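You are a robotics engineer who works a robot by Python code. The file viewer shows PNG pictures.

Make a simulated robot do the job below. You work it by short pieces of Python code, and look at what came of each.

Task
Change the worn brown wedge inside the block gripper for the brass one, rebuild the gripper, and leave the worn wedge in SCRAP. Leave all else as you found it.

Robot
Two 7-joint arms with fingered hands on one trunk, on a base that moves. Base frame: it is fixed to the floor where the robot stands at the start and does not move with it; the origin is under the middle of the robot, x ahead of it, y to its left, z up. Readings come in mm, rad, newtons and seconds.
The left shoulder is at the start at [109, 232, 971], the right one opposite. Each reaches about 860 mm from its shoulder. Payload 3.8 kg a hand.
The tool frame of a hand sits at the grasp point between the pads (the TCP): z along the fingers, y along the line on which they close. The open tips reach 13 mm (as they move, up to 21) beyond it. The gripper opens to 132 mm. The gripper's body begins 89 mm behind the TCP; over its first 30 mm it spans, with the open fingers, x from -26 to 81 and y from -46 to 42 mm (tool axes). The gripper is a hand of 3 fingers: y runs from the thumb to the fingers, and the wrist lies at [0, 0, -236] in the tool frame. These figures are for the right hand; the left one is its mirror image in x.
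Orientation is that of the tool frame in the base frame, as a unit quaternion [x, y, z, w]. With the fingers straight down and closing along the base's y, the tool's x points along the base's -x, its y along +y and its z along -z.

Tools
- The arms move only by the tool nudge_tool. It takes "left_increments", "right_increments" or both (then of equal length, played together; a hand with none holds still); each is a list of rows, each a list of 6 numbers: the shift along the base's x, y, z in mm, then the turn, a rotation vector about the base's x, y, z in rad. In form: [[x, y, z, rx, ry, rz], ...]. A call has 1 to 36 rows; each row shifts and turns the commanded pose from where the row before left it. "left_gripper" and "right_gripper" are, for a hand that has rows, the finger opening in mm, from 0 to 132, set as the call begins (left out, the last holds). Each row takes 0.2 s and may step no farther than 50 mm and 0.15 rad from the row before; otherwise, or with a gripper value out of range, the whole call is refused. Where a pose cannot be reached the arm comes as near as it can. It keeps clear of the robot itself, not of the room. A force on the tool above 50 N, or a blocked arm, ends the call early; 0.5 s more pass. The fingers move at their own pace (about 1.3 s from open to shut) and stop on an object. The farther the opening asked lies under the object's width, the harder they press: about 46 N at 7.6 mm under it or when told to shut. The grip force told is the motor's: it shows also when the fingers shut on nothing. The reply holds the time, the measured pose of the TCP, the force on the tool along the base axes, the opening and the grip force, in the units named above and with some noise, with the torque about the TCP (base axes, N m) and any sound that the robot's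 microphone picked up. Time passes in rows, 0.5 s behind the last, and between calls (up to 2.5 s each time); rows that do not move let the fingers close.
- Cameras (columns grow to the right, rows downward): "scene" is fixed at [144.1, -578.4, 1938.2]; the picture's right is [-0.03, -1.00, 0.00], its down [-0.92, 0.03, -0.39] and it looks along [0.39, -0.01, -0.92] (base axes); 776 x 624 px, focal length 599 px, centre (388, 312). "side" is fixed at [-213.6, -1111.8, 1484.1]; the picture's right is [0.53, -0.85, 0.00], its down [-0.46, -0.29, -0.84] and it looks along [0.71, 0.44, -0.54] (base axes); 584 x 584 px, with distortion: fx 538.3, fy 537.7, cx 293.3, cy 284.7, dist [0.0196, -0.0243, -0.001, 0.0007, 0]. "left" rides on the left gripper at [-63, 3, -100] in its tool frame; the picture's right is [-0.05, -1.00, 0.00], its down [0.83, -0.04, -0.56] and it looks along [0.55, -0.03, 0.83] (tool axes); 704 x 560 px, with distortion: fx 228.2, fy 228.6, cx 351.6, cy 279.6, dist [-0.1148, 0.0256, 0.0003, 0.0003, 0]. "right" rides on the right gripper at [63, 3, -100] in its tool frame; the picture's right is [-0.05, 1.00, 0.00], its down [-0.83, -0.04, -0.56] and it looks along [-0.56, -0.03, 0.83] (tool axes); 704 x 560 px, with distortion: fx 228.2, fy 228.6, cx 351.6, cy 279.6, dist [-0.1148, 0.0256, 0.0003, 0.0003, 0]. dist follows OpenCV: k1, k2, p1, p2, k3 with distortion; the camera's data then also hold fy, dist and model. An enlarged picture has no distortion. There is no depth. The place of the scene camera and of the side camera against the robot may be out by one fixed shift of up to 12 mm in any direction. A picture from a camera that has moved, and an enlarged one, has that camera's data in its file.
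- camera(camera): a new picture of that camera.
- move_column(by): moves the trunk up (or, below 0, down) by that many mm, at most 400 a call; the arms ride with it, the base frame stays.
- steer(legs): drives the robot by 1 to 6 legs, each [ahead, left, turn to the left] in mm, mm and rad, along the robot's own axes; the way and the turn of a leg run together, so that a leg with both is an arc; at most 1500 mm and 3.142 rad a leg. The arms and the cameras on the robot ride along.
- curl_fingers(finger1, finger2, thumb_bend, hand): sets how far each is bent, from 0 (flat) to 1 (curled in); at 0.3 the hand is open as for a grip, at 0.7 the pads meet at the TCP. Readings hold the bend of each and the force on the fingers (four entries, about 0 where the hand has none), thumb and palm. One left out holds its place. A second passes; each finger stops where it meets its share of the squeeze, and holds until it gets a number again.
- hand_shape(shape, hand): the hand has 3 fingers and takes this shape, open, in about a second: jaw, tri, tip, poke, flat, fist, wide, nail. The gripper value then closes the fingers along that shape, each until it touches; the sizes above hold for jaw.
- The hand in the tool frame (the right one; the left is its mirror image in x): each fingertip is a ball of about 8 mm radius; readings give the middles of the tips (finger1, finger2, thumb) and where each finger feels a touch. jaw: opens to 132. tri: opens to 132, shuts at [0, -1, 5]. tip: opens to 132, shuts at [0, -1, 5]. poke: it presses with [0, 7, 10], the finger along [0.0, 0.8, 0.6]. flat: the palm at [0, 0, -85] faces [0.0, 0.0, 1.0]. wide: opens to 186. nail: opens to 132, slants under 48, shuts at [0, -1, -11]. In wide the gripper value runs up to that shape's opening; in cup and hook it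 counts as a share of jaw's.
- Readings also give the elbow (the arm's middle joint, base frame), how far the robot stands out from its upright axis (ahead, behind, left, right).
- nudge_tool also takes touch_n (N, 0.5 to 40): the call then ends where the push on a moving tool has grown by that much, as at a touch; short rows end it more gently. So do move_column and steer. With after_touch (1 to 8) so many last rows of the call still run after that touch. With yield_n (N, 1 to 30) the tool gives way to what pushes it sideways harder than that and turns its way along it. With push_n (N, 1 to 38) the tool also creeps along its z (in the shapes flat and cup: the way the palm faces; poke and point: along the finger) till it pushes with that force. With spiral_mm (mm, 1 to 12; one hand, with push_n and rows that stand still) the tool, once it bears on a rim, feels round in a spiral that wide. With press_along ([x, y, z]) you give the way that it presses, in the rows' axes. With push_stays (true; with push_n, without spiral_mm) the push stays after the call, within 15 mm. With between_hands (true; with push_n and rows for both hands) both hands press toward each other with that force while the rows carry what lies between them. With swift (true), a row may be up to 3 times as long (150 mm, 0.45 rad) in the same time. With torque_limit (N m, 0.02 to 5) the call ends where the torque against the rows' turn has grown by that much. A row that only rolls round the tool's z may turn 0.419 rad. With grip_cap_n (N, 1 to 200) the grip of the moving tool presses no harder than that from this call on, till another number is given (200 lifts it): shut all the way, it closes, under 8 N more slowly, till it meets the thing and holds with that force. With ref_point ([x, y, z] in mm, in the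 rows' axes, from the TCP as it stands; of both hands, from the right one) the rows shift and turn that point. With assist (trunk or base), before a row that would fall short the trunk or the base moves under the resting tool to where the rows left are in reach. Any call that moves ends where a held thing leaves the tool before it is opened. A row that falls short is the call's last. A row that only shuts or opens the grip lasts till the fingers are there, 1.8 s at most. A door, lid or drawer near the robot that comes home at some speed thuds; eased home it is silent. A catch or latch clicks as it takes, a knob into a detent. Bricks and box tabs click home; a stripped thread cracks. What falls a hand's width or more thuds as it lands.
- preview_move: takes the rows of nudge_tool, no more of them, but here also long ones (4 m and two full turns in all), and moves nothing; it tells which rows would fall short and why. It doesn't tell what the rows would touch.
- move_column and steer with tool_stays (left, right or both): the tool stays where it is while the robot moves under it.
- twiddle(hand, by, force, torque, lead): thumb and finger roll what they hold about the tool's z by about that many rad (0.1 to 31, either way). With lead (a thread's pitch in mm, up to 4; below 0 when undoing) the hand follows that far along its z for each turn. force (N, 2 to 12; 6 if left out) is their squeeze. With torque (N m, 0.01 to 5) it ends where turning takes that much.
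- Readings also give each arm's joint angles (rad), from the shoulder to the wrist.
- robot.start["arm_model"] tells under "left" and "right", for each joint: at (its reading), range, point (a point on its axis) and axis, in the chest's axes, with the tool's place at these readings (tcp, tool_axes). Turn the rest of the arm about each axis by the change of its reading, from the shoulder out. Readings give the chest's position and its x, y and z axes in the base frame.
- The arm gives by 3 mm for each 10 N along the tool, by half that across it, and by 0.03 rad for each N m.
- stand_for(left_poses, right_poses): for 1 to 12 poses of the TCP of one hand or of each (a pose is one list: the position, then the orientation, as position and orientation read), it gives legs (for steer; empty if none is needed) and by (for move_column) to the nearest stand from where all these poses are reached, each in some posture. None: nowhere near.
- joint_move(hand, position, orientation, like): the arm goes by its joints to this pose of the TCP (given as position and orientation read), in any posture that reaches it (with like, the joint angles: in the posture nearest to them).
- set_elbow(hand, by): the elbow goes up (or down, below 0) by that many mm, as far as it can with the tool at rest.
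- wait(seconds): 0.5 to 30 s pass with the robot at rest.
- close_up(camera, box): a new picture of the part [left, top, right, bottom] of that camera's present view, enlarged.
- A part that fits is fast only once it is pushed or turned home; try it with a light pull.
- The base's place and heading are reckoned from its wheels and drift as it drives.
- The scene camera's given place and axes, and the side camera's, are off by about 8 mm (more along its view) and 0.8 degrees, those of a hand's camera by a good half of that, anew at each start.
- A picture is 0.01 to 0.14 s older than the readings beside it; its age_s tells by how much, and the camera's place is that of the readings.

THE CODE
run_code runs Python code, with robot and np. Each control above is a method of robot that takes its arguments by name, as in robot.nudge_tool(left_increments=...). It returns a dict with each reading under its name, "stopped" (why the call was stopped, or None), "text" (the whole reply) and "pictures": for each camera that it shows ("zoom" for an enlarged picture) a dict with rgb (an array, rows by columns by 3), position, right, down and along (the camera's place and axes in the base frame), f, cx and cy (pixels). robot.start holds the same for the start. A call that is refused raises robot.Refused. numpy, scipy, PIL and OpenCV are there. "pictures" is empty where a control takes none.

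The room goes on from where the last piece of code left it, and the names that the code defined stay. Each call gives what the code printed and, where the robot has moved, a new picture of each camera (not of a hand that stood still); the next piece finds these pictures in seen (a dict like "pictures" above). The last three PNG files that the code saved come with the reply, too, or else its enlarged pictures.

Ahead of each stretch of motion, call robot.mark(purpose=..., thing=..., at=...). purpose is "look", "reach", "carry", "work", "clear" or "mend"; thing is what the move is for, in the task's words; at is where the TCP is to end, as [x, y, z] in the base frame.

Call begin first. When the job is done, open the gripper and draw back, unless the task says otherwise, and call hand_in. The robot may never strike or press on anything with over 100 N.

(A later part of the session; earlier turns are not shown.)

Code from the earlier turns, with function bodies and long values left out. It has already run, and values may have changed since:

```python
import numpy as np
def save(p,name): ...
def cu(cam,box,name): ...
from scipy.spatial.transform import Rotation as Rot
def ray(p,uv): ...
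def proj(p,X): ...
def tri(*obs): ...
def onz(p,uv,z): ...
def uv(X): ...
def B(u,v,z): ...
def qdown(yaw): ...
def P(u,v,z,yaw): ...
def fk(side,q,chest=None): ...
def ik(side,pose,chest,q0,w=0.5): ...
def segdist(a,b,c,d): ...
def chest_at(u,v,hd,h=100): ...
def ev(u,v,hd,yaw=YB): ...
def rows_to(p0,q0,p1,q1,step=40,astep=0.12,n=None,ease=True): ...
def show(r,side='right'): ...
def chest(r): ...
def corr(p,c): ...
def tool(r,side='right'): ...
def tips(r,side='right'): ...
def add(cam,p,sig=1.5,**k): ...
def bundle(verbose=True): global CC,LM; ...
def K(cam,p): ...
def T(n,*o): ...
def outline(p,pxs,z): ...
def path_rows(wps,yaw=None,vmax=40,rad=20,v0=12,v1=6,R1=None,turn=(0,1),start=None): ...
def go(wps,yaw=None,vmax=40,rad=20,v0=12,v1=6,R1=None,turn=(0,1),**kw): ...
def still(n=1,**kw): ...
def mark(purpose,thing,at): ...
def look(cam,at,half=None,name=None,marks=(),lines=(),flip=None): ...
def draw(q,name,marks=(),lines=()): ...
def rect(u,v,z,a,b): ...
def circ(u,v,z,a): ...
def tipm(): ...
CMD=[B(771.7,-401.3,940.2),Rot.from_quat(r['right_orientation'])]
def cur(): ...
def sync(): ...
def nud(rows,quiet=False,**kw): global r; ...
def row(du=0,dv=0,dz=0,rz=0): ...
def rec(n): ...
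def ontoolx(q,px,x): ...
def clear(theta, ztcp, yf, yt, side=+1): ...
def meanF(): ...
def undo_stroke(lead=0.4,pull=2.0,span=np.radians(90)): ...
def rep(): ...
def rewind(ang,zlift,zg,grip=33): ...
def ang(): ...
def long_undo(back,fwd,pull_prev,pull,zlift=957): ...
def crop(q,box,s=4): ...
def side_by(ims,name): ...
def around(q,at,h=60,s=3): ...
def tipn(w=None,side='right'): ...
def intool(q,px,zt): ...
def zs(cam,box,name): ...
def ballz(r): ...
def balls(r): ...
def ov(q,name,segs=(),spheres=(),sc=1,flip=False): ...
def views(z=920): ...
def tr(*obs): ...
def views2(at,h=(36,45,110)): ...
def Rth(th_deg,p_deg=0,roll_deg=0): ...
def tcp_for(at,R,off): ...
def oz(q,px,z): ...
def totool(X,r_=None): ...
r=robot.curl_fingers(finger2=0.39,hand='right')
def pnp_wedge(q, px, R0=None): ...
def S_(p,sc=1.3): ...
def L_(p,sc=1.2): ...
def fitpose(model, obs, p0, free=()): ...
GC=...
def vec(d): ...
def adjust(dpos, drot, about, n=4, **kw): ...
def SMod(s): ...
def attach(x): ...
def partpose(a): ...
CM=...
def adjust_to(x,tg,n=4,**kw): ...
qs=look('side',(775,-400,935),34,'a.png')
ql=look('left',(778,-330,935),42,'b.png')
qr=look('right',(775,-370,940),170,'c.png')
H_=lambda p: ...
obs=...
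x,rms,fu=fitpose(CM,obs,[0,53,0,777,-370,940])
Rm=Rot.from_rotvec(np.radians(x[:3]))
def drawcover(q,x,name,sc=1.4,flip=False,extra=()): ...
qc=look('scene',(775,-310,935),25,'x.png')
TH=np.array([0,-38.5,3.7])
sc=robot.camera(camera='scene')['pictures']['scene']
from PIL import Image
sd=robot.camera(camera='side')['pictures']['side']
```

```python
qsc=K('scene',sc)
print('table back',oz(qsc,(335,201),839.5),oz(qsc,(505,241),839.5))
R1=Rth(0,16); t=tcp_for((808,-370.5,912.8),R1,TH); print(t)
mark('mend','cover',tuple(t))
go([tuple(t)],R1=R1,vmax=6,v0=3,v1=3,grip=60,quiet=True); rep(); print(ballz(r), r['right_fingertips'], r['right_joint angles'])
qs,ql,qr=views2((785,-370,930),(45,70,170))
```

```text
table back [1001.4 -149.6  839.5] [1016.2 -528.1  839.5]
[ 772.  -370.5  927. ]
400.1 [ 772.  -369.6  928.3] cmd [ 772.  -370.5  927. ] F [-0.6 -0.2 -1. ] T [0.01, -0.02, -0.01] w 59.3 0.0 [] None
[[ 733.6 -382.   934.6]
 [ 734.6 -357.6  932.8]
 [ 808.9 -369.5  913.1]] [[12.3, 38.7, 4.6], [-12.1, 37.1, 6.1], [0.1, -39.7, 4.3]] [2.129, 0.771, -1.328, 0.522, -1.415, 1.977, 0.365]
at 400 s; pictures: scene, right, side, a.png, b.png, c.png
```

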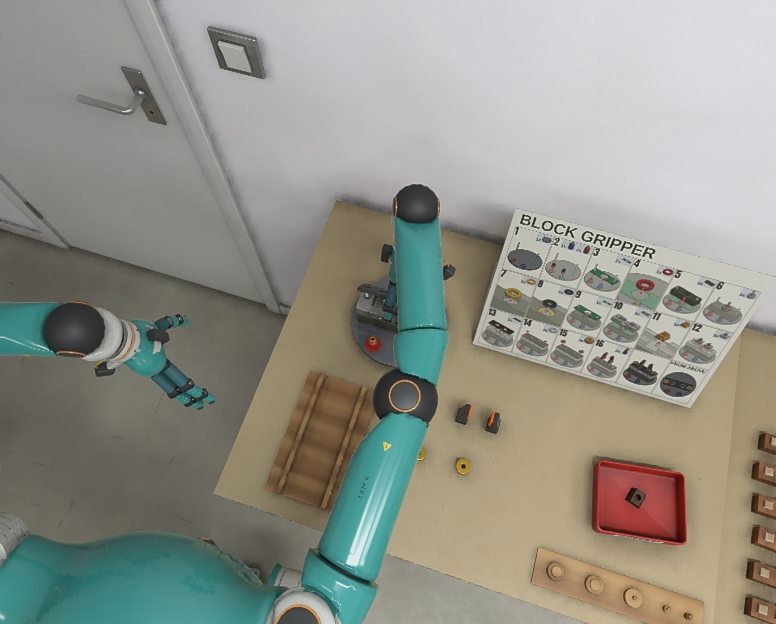

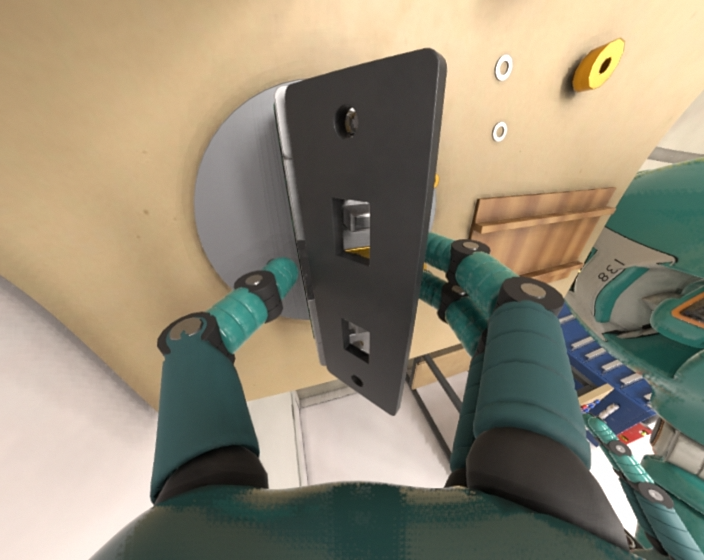

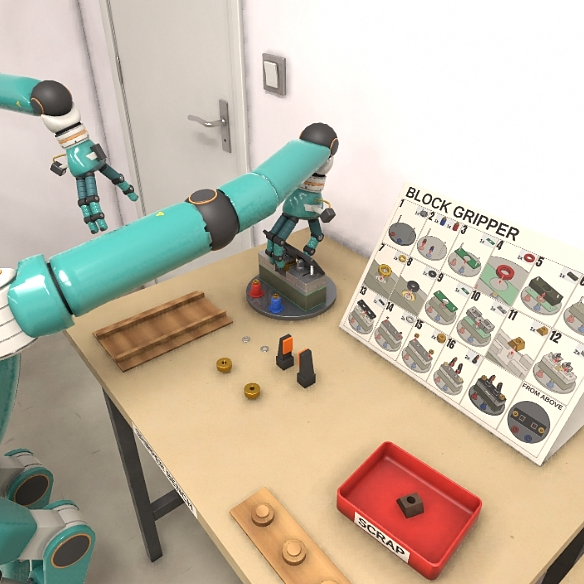

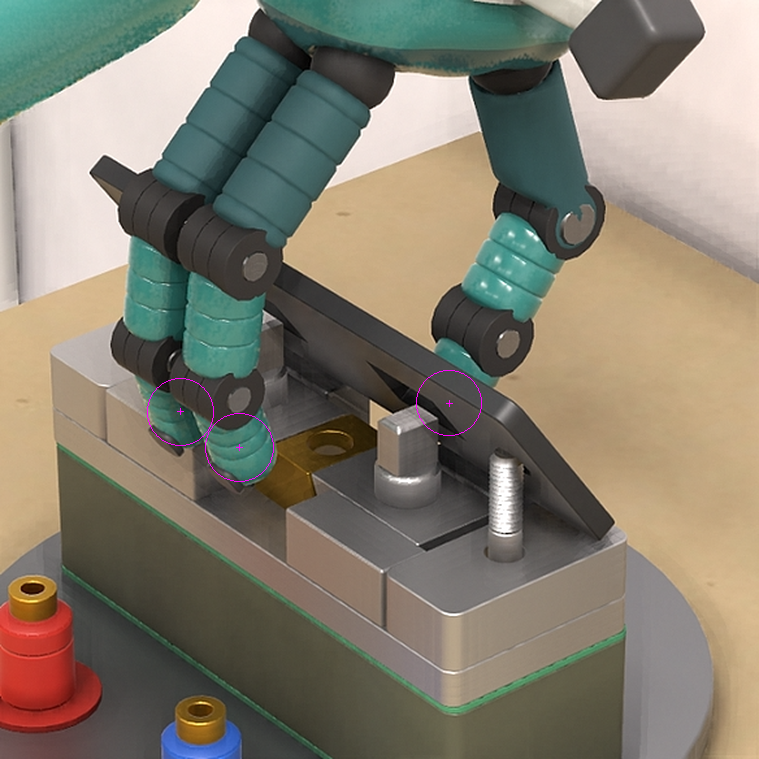

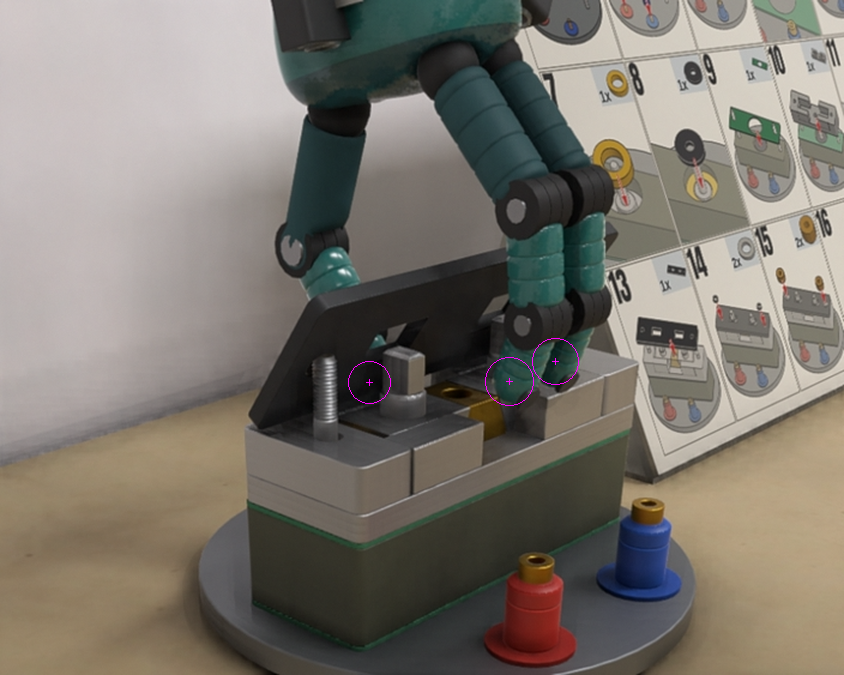

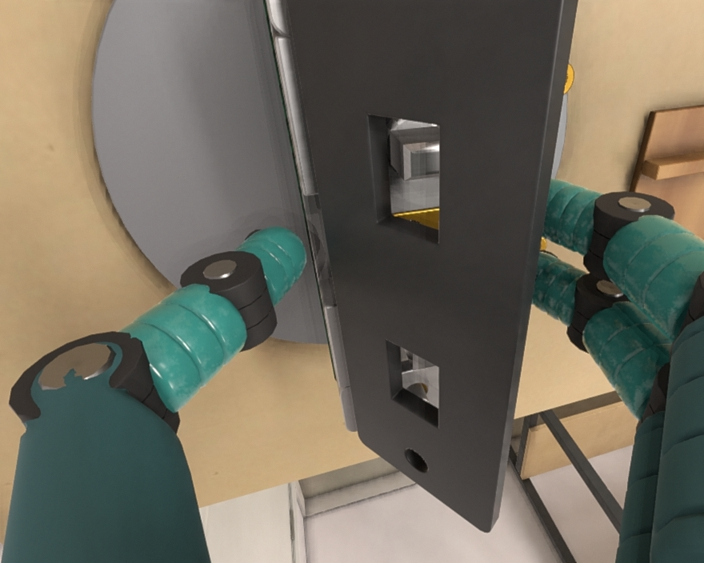

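```python
print(tr((qs,S_((509,343),1.3)),(qr,(218,272))))
print(tr((qs,S_((578,229),1.3)),(qr,(76,366))))
print(tr((qs,S_((238,398),1.3)),(qr,(634,204))))
print(CM.keys())
x=np.array([-0.5,54.3,-0.3,772.4,-370.1,941.5])
drawcover(qr,x,'c.png',1.3)
q2=robot.camera(camera='right')['pictures']['right']
qr2=look('right',(785,-400,935),260,'b.png'); drawcover(qr2,x,'b.png',1.3)
```

```text
(array([ 818.1, -381.1,  932.1]), [[-0.1, -0.0], [-0.1, -0.1]])
(array([ 839.3, -381.7,  956.9]), [[-0.3, -0.0], [-0.6, -0.2]])
(array([ 726.3, -392.3,  954.8]), [[1.7, 2.0], [1.9, 3.1]])
dict_keys(['hR', 'hL', 'rBO', 'rFO', 'rFI', 'rBI', 'lBO', 'lFO', 'lFI', 'lBI', 'cFLb', 'cBLb', 'cFRb', 'cBRb', 'hRb', 'hLb', 'rBOb', 'rFOb', 'rFIb', 'rBIb', 'lBOb', 'lFOb', 'lFIb', 'lBIb'])
at 400 s; pictures: c.png, b.png
```

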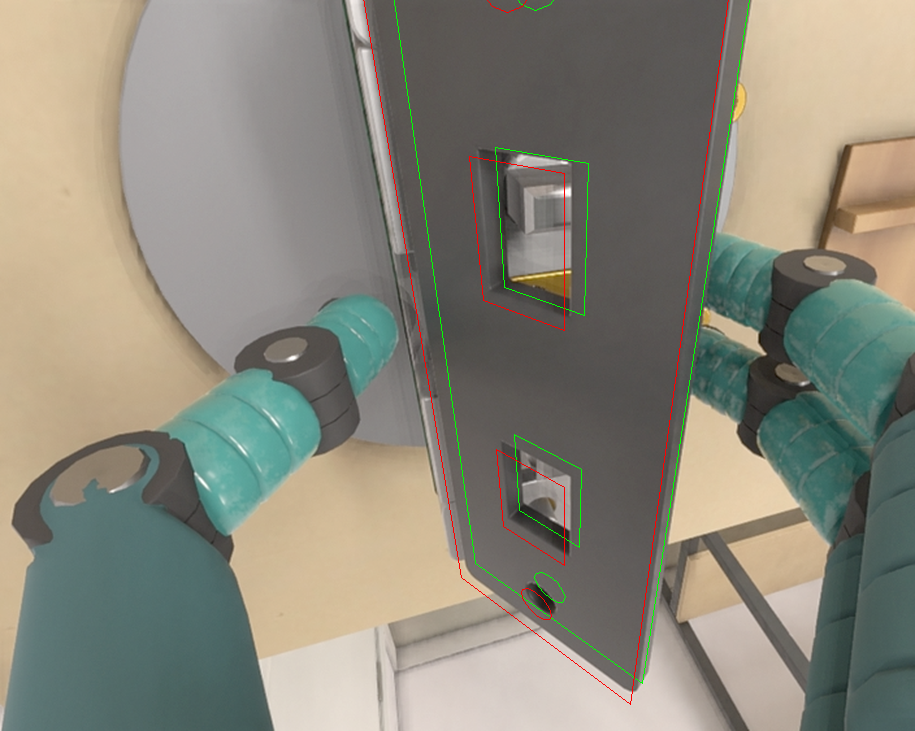

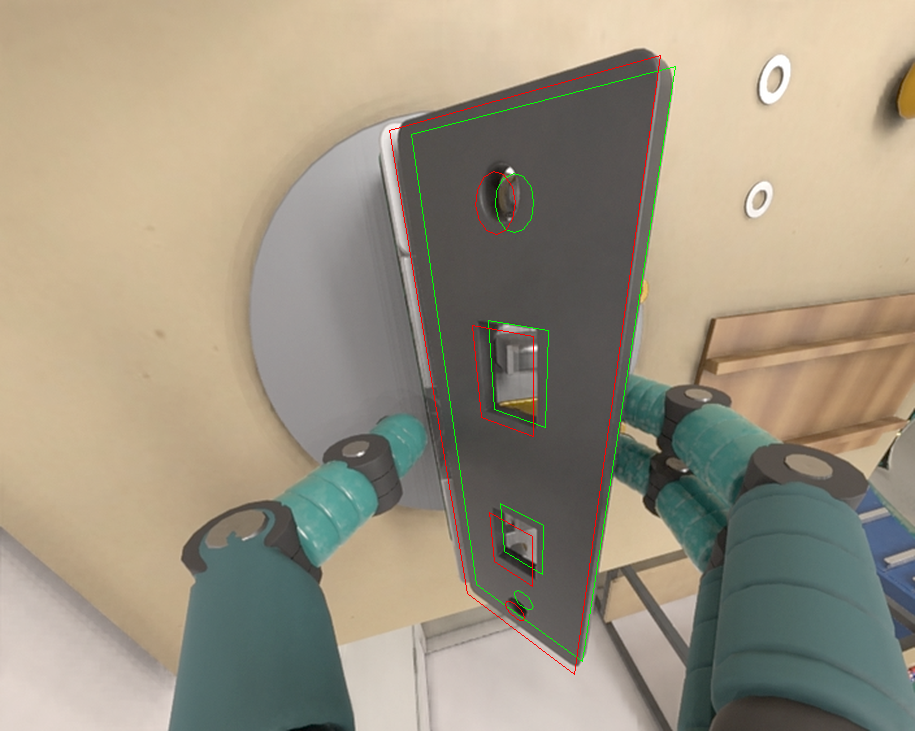

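```python
mark('mend','cover',(759.5,-370.5,926.6))
nud([row(-4,-0.3,-0.3),row(-3,-0.3,-0.1),row(-2)]+[row(-1)]*3+[row()]*3,quiet=True,touch_n=2.5); rep(); print(ballz(r), r['right_finger forces'])
qs,ql,qr=views2((785,-370,930),(45,70,170))
```

```text
402.0 [ 759.1 -371.4  927.2] cmd [ 760.  -371.1  926.6] F [ 0.1  0.  -0.1] T [0.03, 0.04, -0.01] w 59.5 0.1 [] None
[[ 720.6 -383.8  933.4]
 [ 721.7 -359.4  931.5]
 [ 796.1 -371.5  912.1]] [0.0, 0.0, 0.0, 0.0, 0.3, 0.1]
at 402 s; pictures: scene, right, side, a.png, b.png, c.png
```

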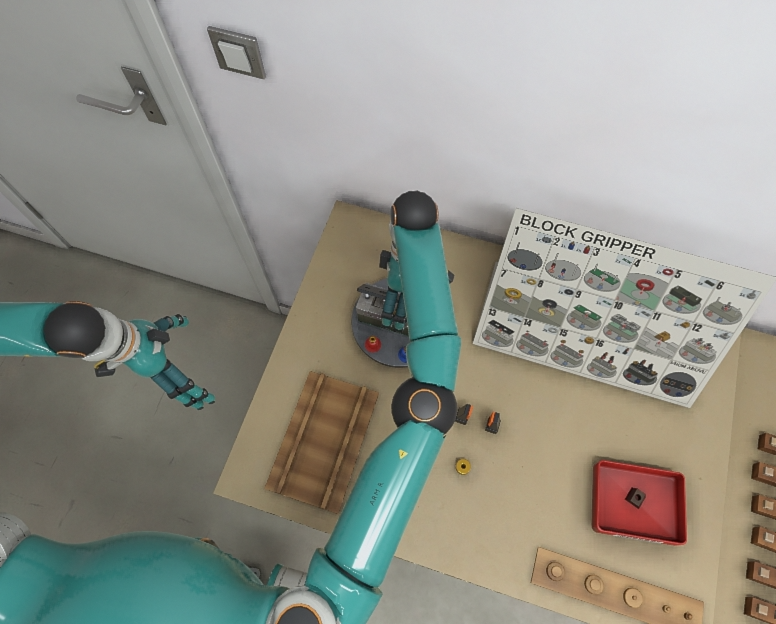

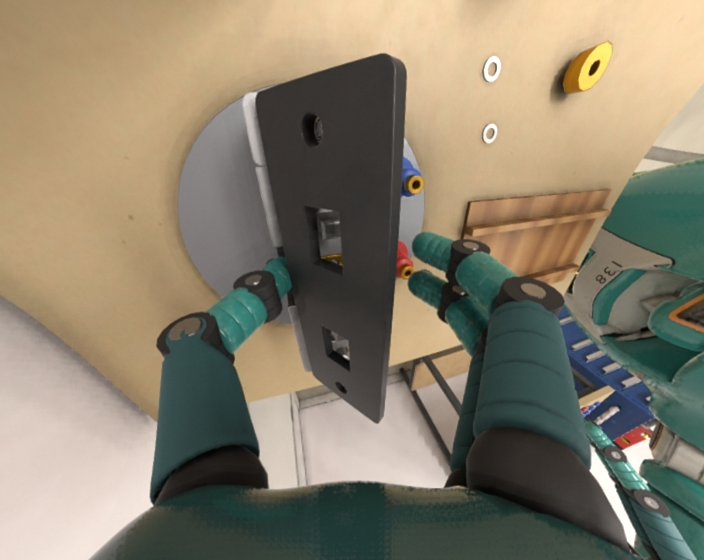

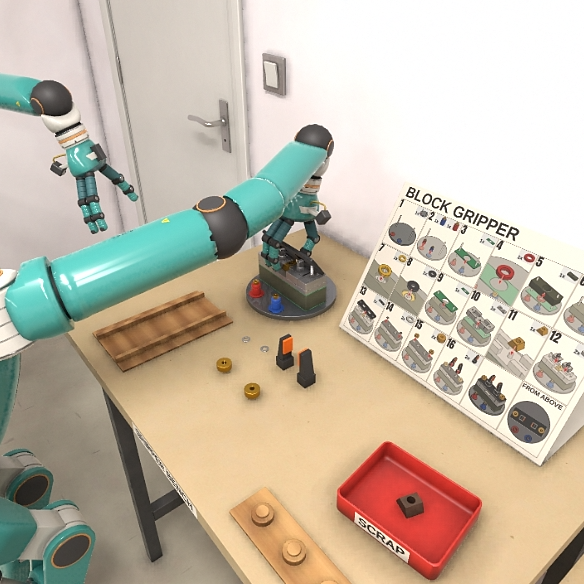

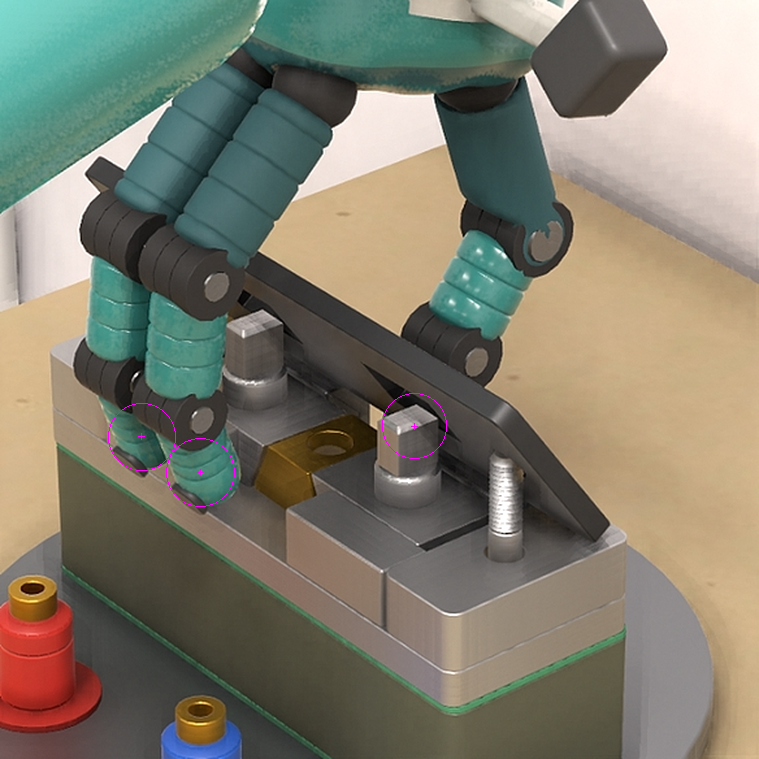

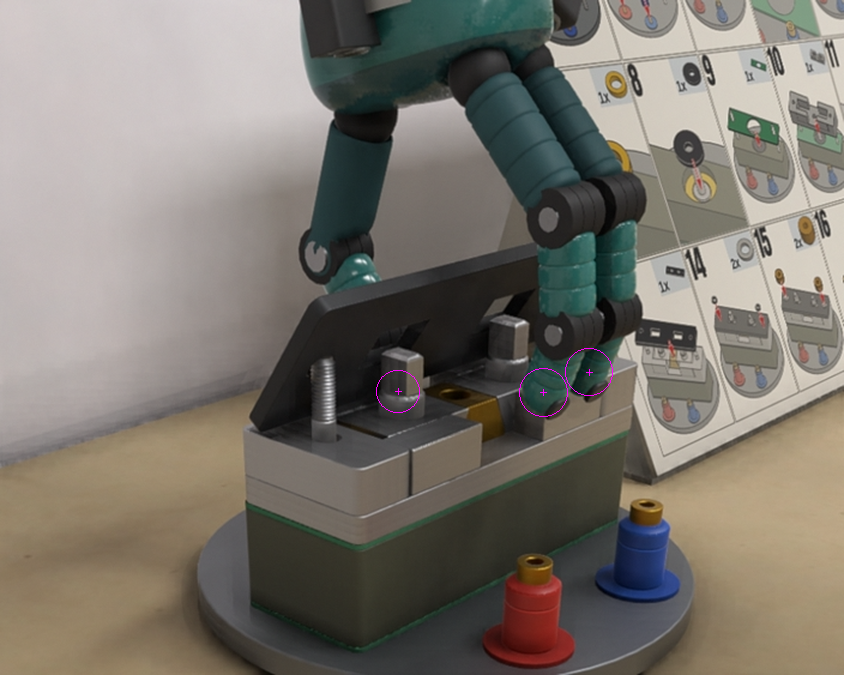

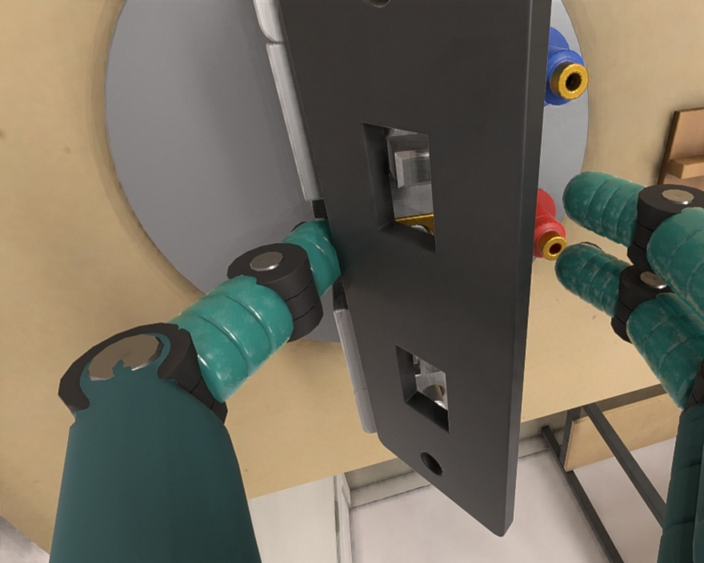

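```python
pts={'rBO':(362,124),'rFO':(429,134),'rFI':(436,251),'rBI':(376,229),'lBI':(396,345),'lFI':(447,372),'lFO':(450,433),'lBO':(404,402),'hL':(432,464)}
x1,e,_=fitpose(CM,[(qr,pts,[],None)],x); print(np.round(x1,2),e)
qs2=look('side',(775,-440,940),18,'a.png'); drawcover(qs2,x,'a.png',1.3)
ql2=look('left',(775,-304,940),28,'b.png'); drawcover(ql2,x,'b.png',1.2,True)
qr2=look('right',(772,-436,944),60,'c.png')
Image.fromarray((255*(qr2['rgb']/255.)**0.6).astype(np.uint8)).save('c.png')
```

```text
[   1.2   52.2    0.3  771.2 -367.6  937.6] 0.2577201101953508
at 402 s; pictures: a.png, b.png, c.png
```

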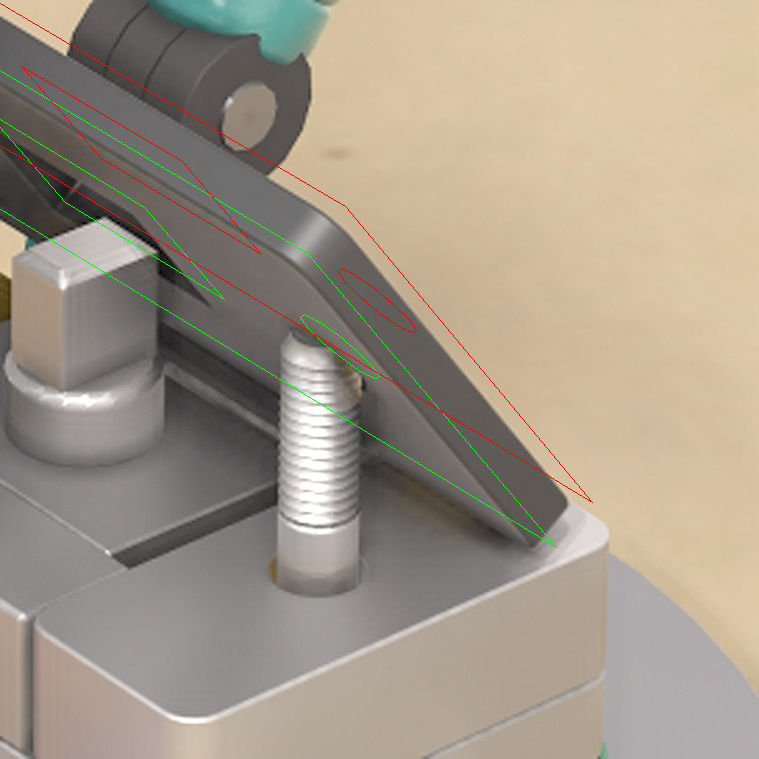

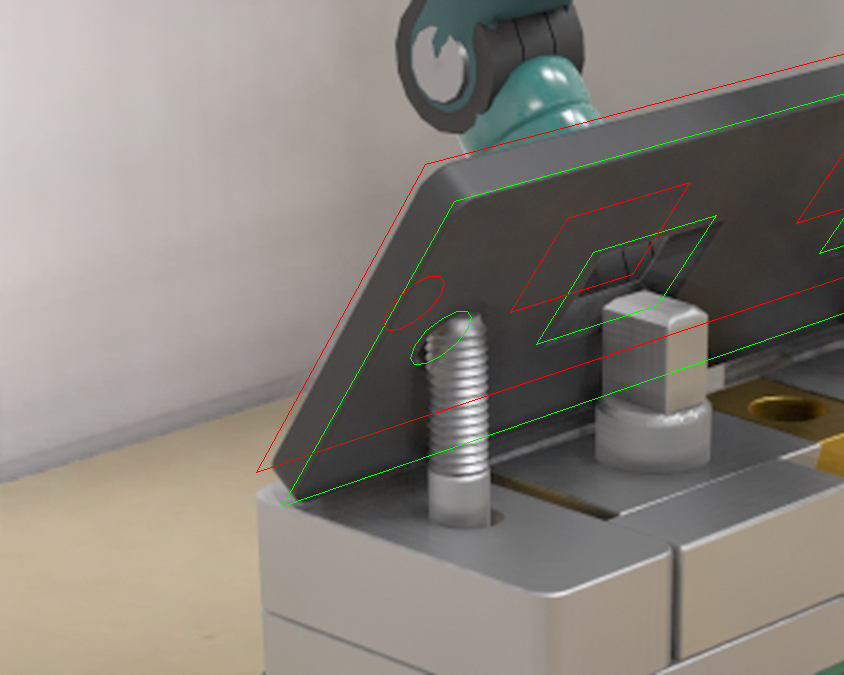

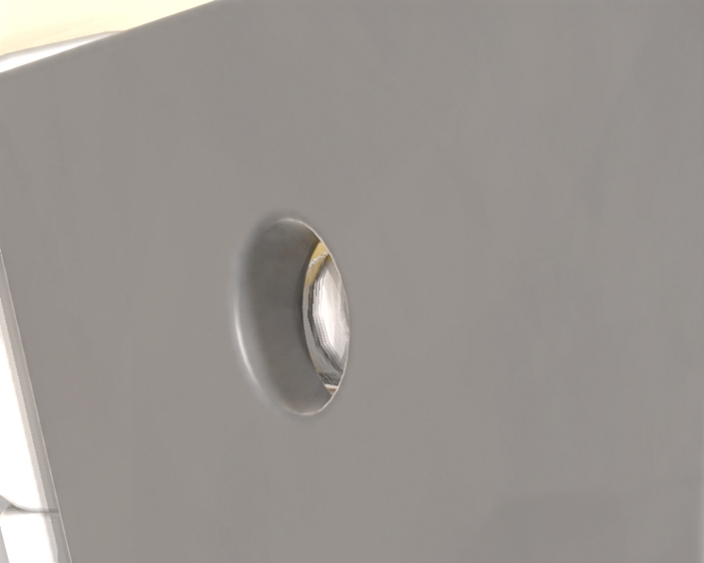

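```python
mark('mend','cover',(760.5,-371,931.6))
nud([row(-0.3,0,0.8),row(0,0,1),row(0.2,0,1.1),row(0.3,0,1.1),row(0.3,0,1.0)]+[row()]*2,quiet=True); rep(); print(ballz(r), r['right_finger forces'])
qs2=look('side',(775,-420,938),26,'a.png'); drawcover(qs2,x,'a.png',1.3)
ql2=look('left',(775,-320,938),36,'b.png'); drawcover(ql2,x,'b.png',1.2,True)
qr=look('right',(785,-370,930),170,'c.png')
```

```text
403.5 [ 759.8 -371.1  931.7] cmd [ 760.5 -371.1  931.6] F [ 2.   0.2 -1.1] T [0.02, 0.03, -0.04] w 60.3 0.0 [] None
[[ 721.4 -383.5  938.1]
 [ 722.4 -359.1  936.1]
 [ 796.7 -371.   917.3]] [0.0, 0.1, 0.0, 0.0, 2.2, 0.1]
at 404 s; pictures: scene, right, side, a.png, b.png, c.png
```

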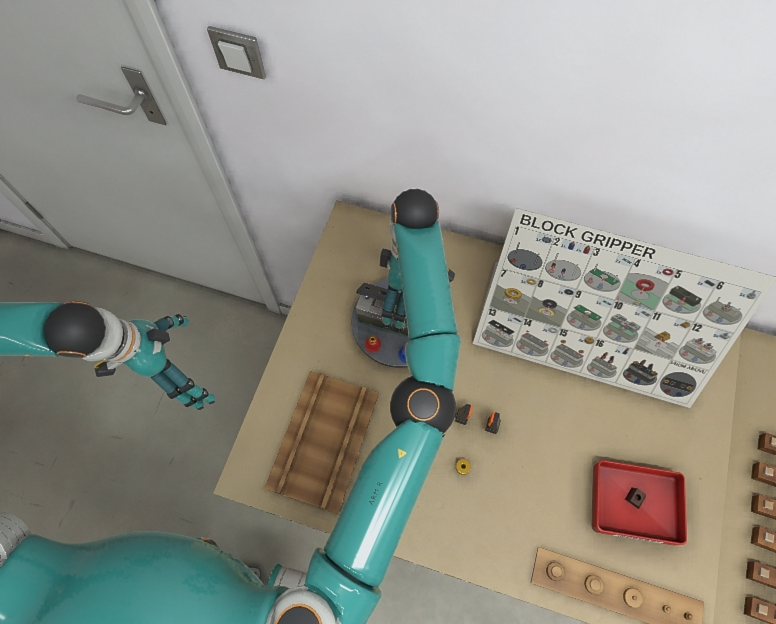

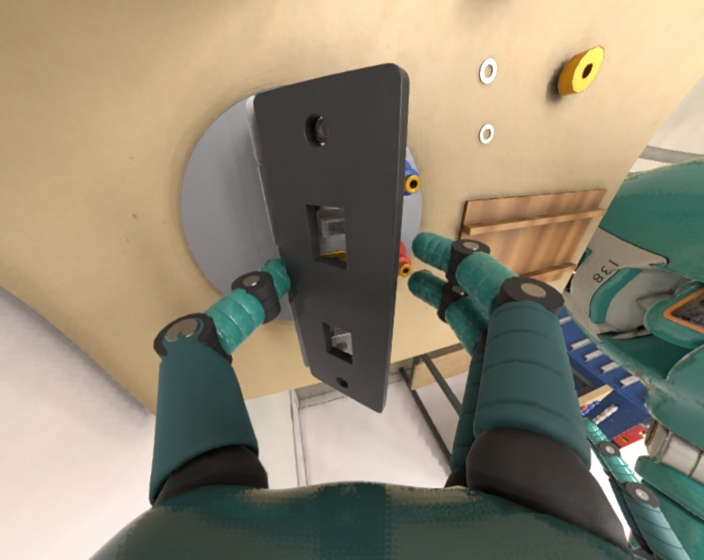

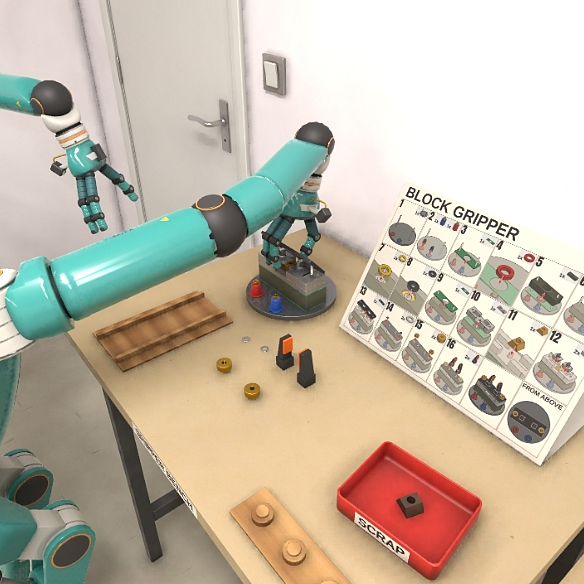

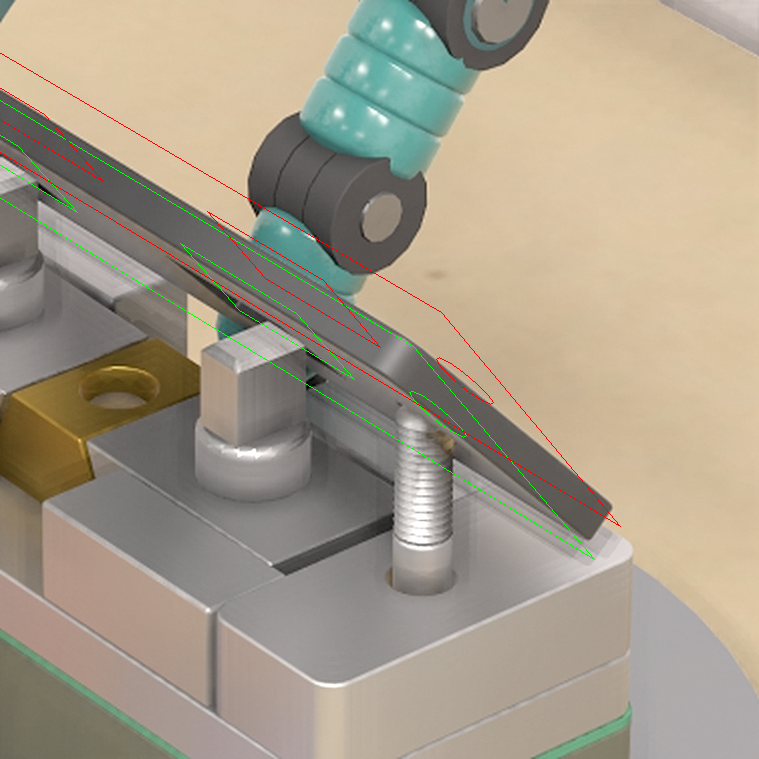

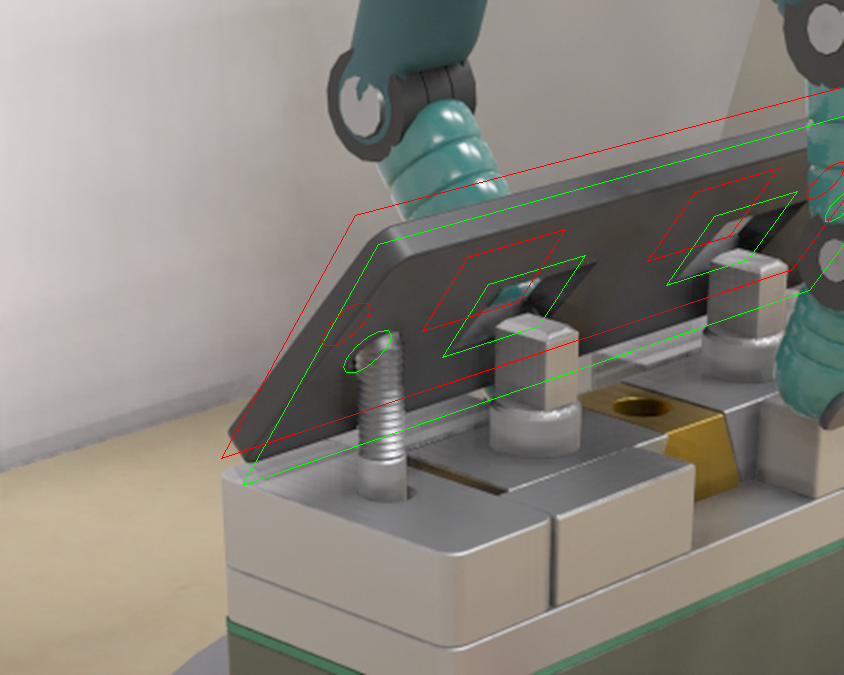

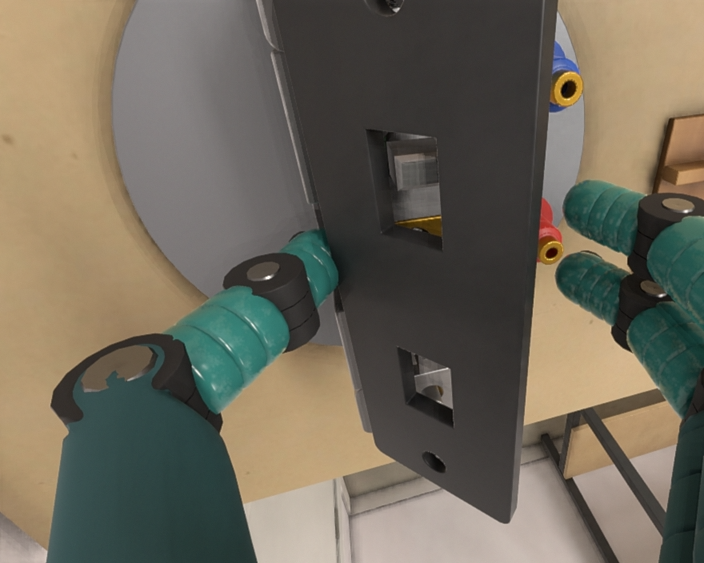

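```python
mark('mend','cover',(762.8,-371,938.1))
nud([row(0.4,0,1.0),row(0.5,0,1.3),row(0.5,0,1.4),row(0.5,0,1.4),row(0.4,0,1.4)]+[row()]*2,quiet=True); rep(); print(ballz(r), r['right_finger forces'])
xa=np.array([0,28,-0.4,769.8,-370.3,940])
qs2=look('side',(775,-420,938),26,'a.png'); drawcover(qs2,xa,'a.png',1.3)
ql2=look('left',(775,-320,938),36,'b.png'); drawcover(ql2,xa,'b.png',1.2,True)
qr=look('right',(785,-390,935),200,'c.png')
```

```text
405.0 [ 762.5 -372.   938.3] cmd [ 762.8 -371.1  938.1] F [ 2.9 -0.2 -1.3] T [-0.01, -0.01, 0.05] w 59.9 0.1 [] None
[[ 724.  -384.4  944.7]
 [ 725.1 -360.   942.7]
 [ 799.4 -372.1  923.9]] [0.0, 0.1, 0.0, 0.1, 3.2, 0.0]
at 405 s; pictures: scene, right, side, a.png, b.png, c.png
```

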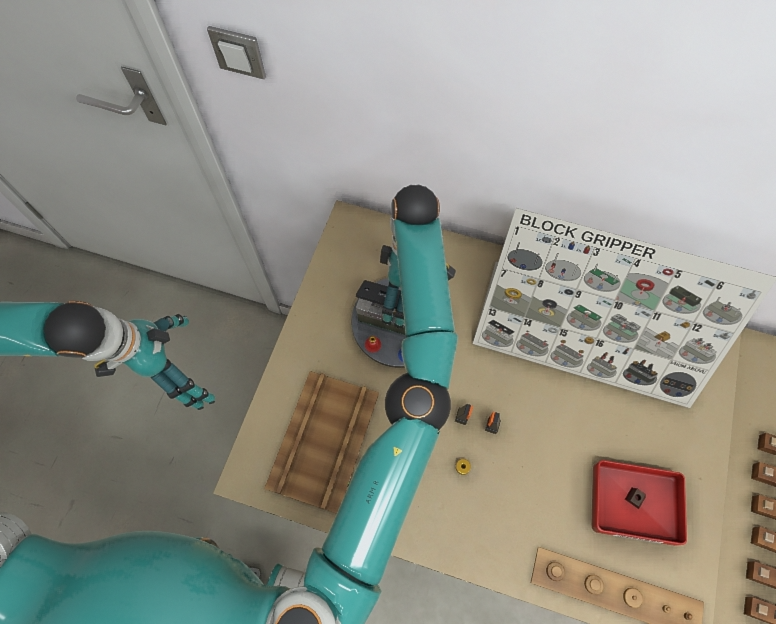

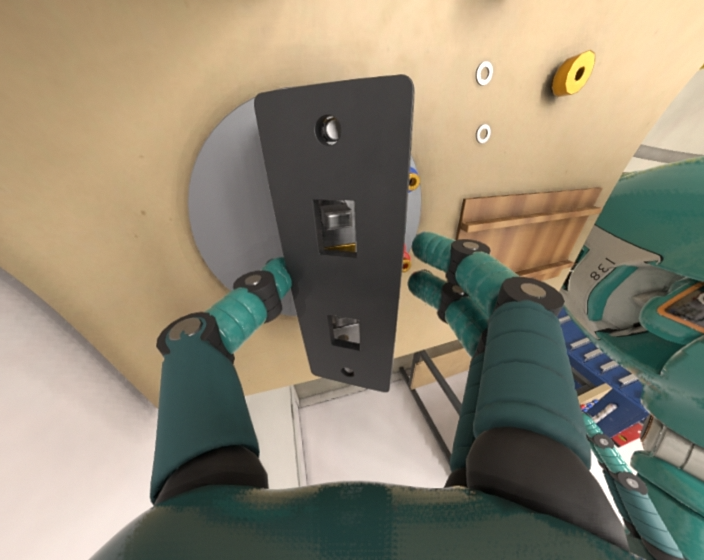

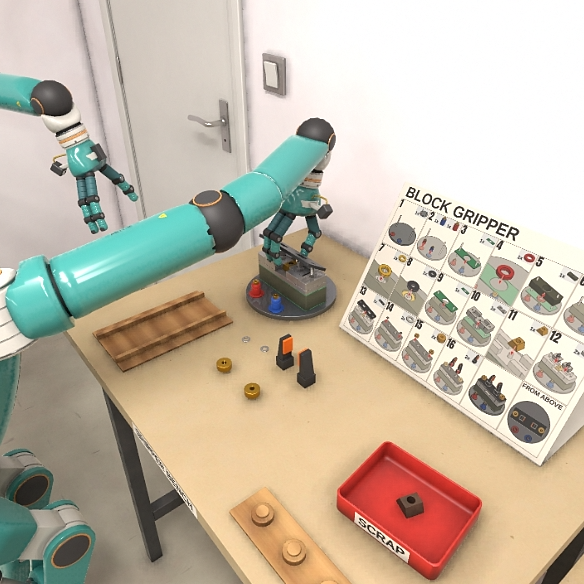

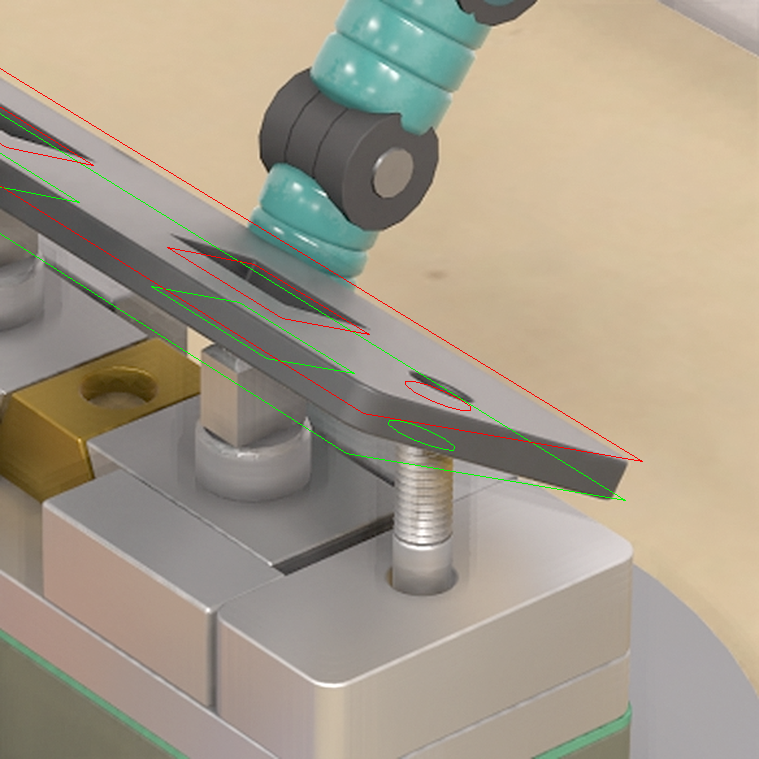

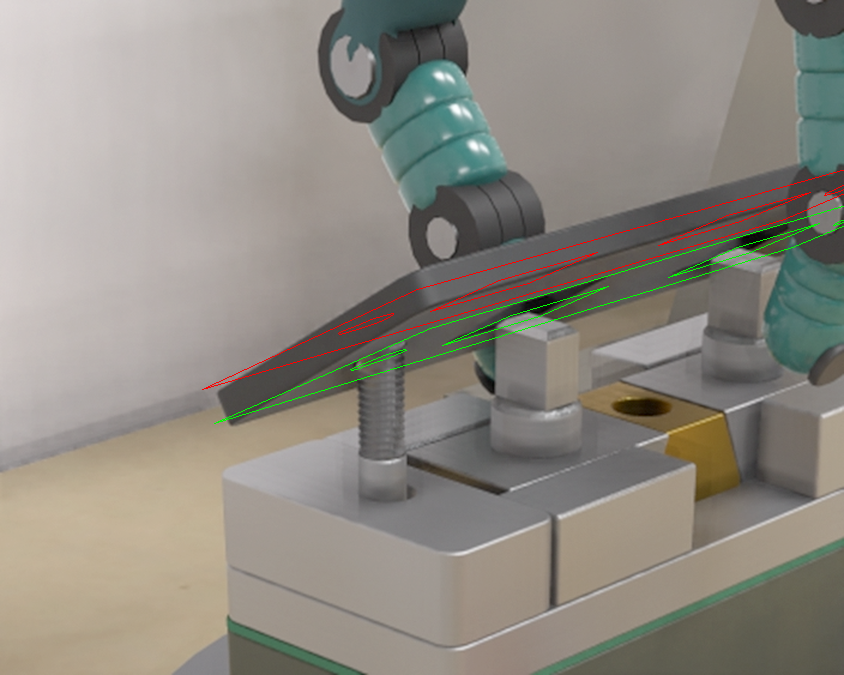

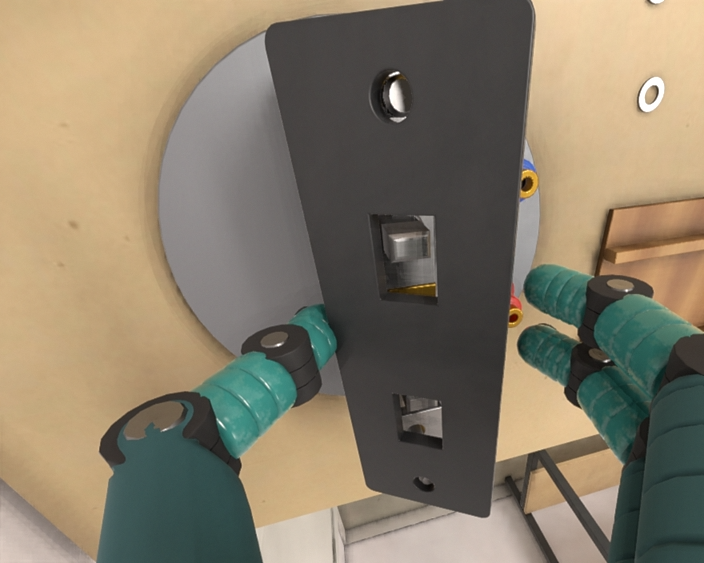

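```python
mark('mend','cover',(766.0,-371,942.6))
nud([row(0.7,0,0.6),row(0.7,0,0.9),row(0.6,0,1.0),row(0.6,0,1.0),row(0.6,0,1.0)]+[row()]*2,quiet=True); rep(); print(ballz(r), r['right_finger forces'])
xa=np.array([0,18,-0.4,769.4,-370.3,940])
qs2=look('side',(775,-420,938),26,'a.png'); drawcover(qs2,xa,'a.png',1.3)
ql2=look('left',(775,-320,938),36,'b.png'); drawcover(ql2,xa,'b.png',1.2,True)
qr=look('right',(785,-390,935),200,'c.png')
```

```text
406.5 [ 766.6 -372.2  944.2] cmd [ 766.  -371.1  942.6] F [ 2.4 -0.2 -0.7] T [0.02, -0.03, 0.0] w 59.0 0.1 [] None
[[ 728.2 -384.5  950.5]
 [ 729.3 -360.1  948.5]
 [ 802.9 -372.4  929.7]] [0.1, 0.0, 0.0, 0.0, 2.5, 0.0]
at 407 s; pictures: scene, right, side, a.png, b.png, c.png
```

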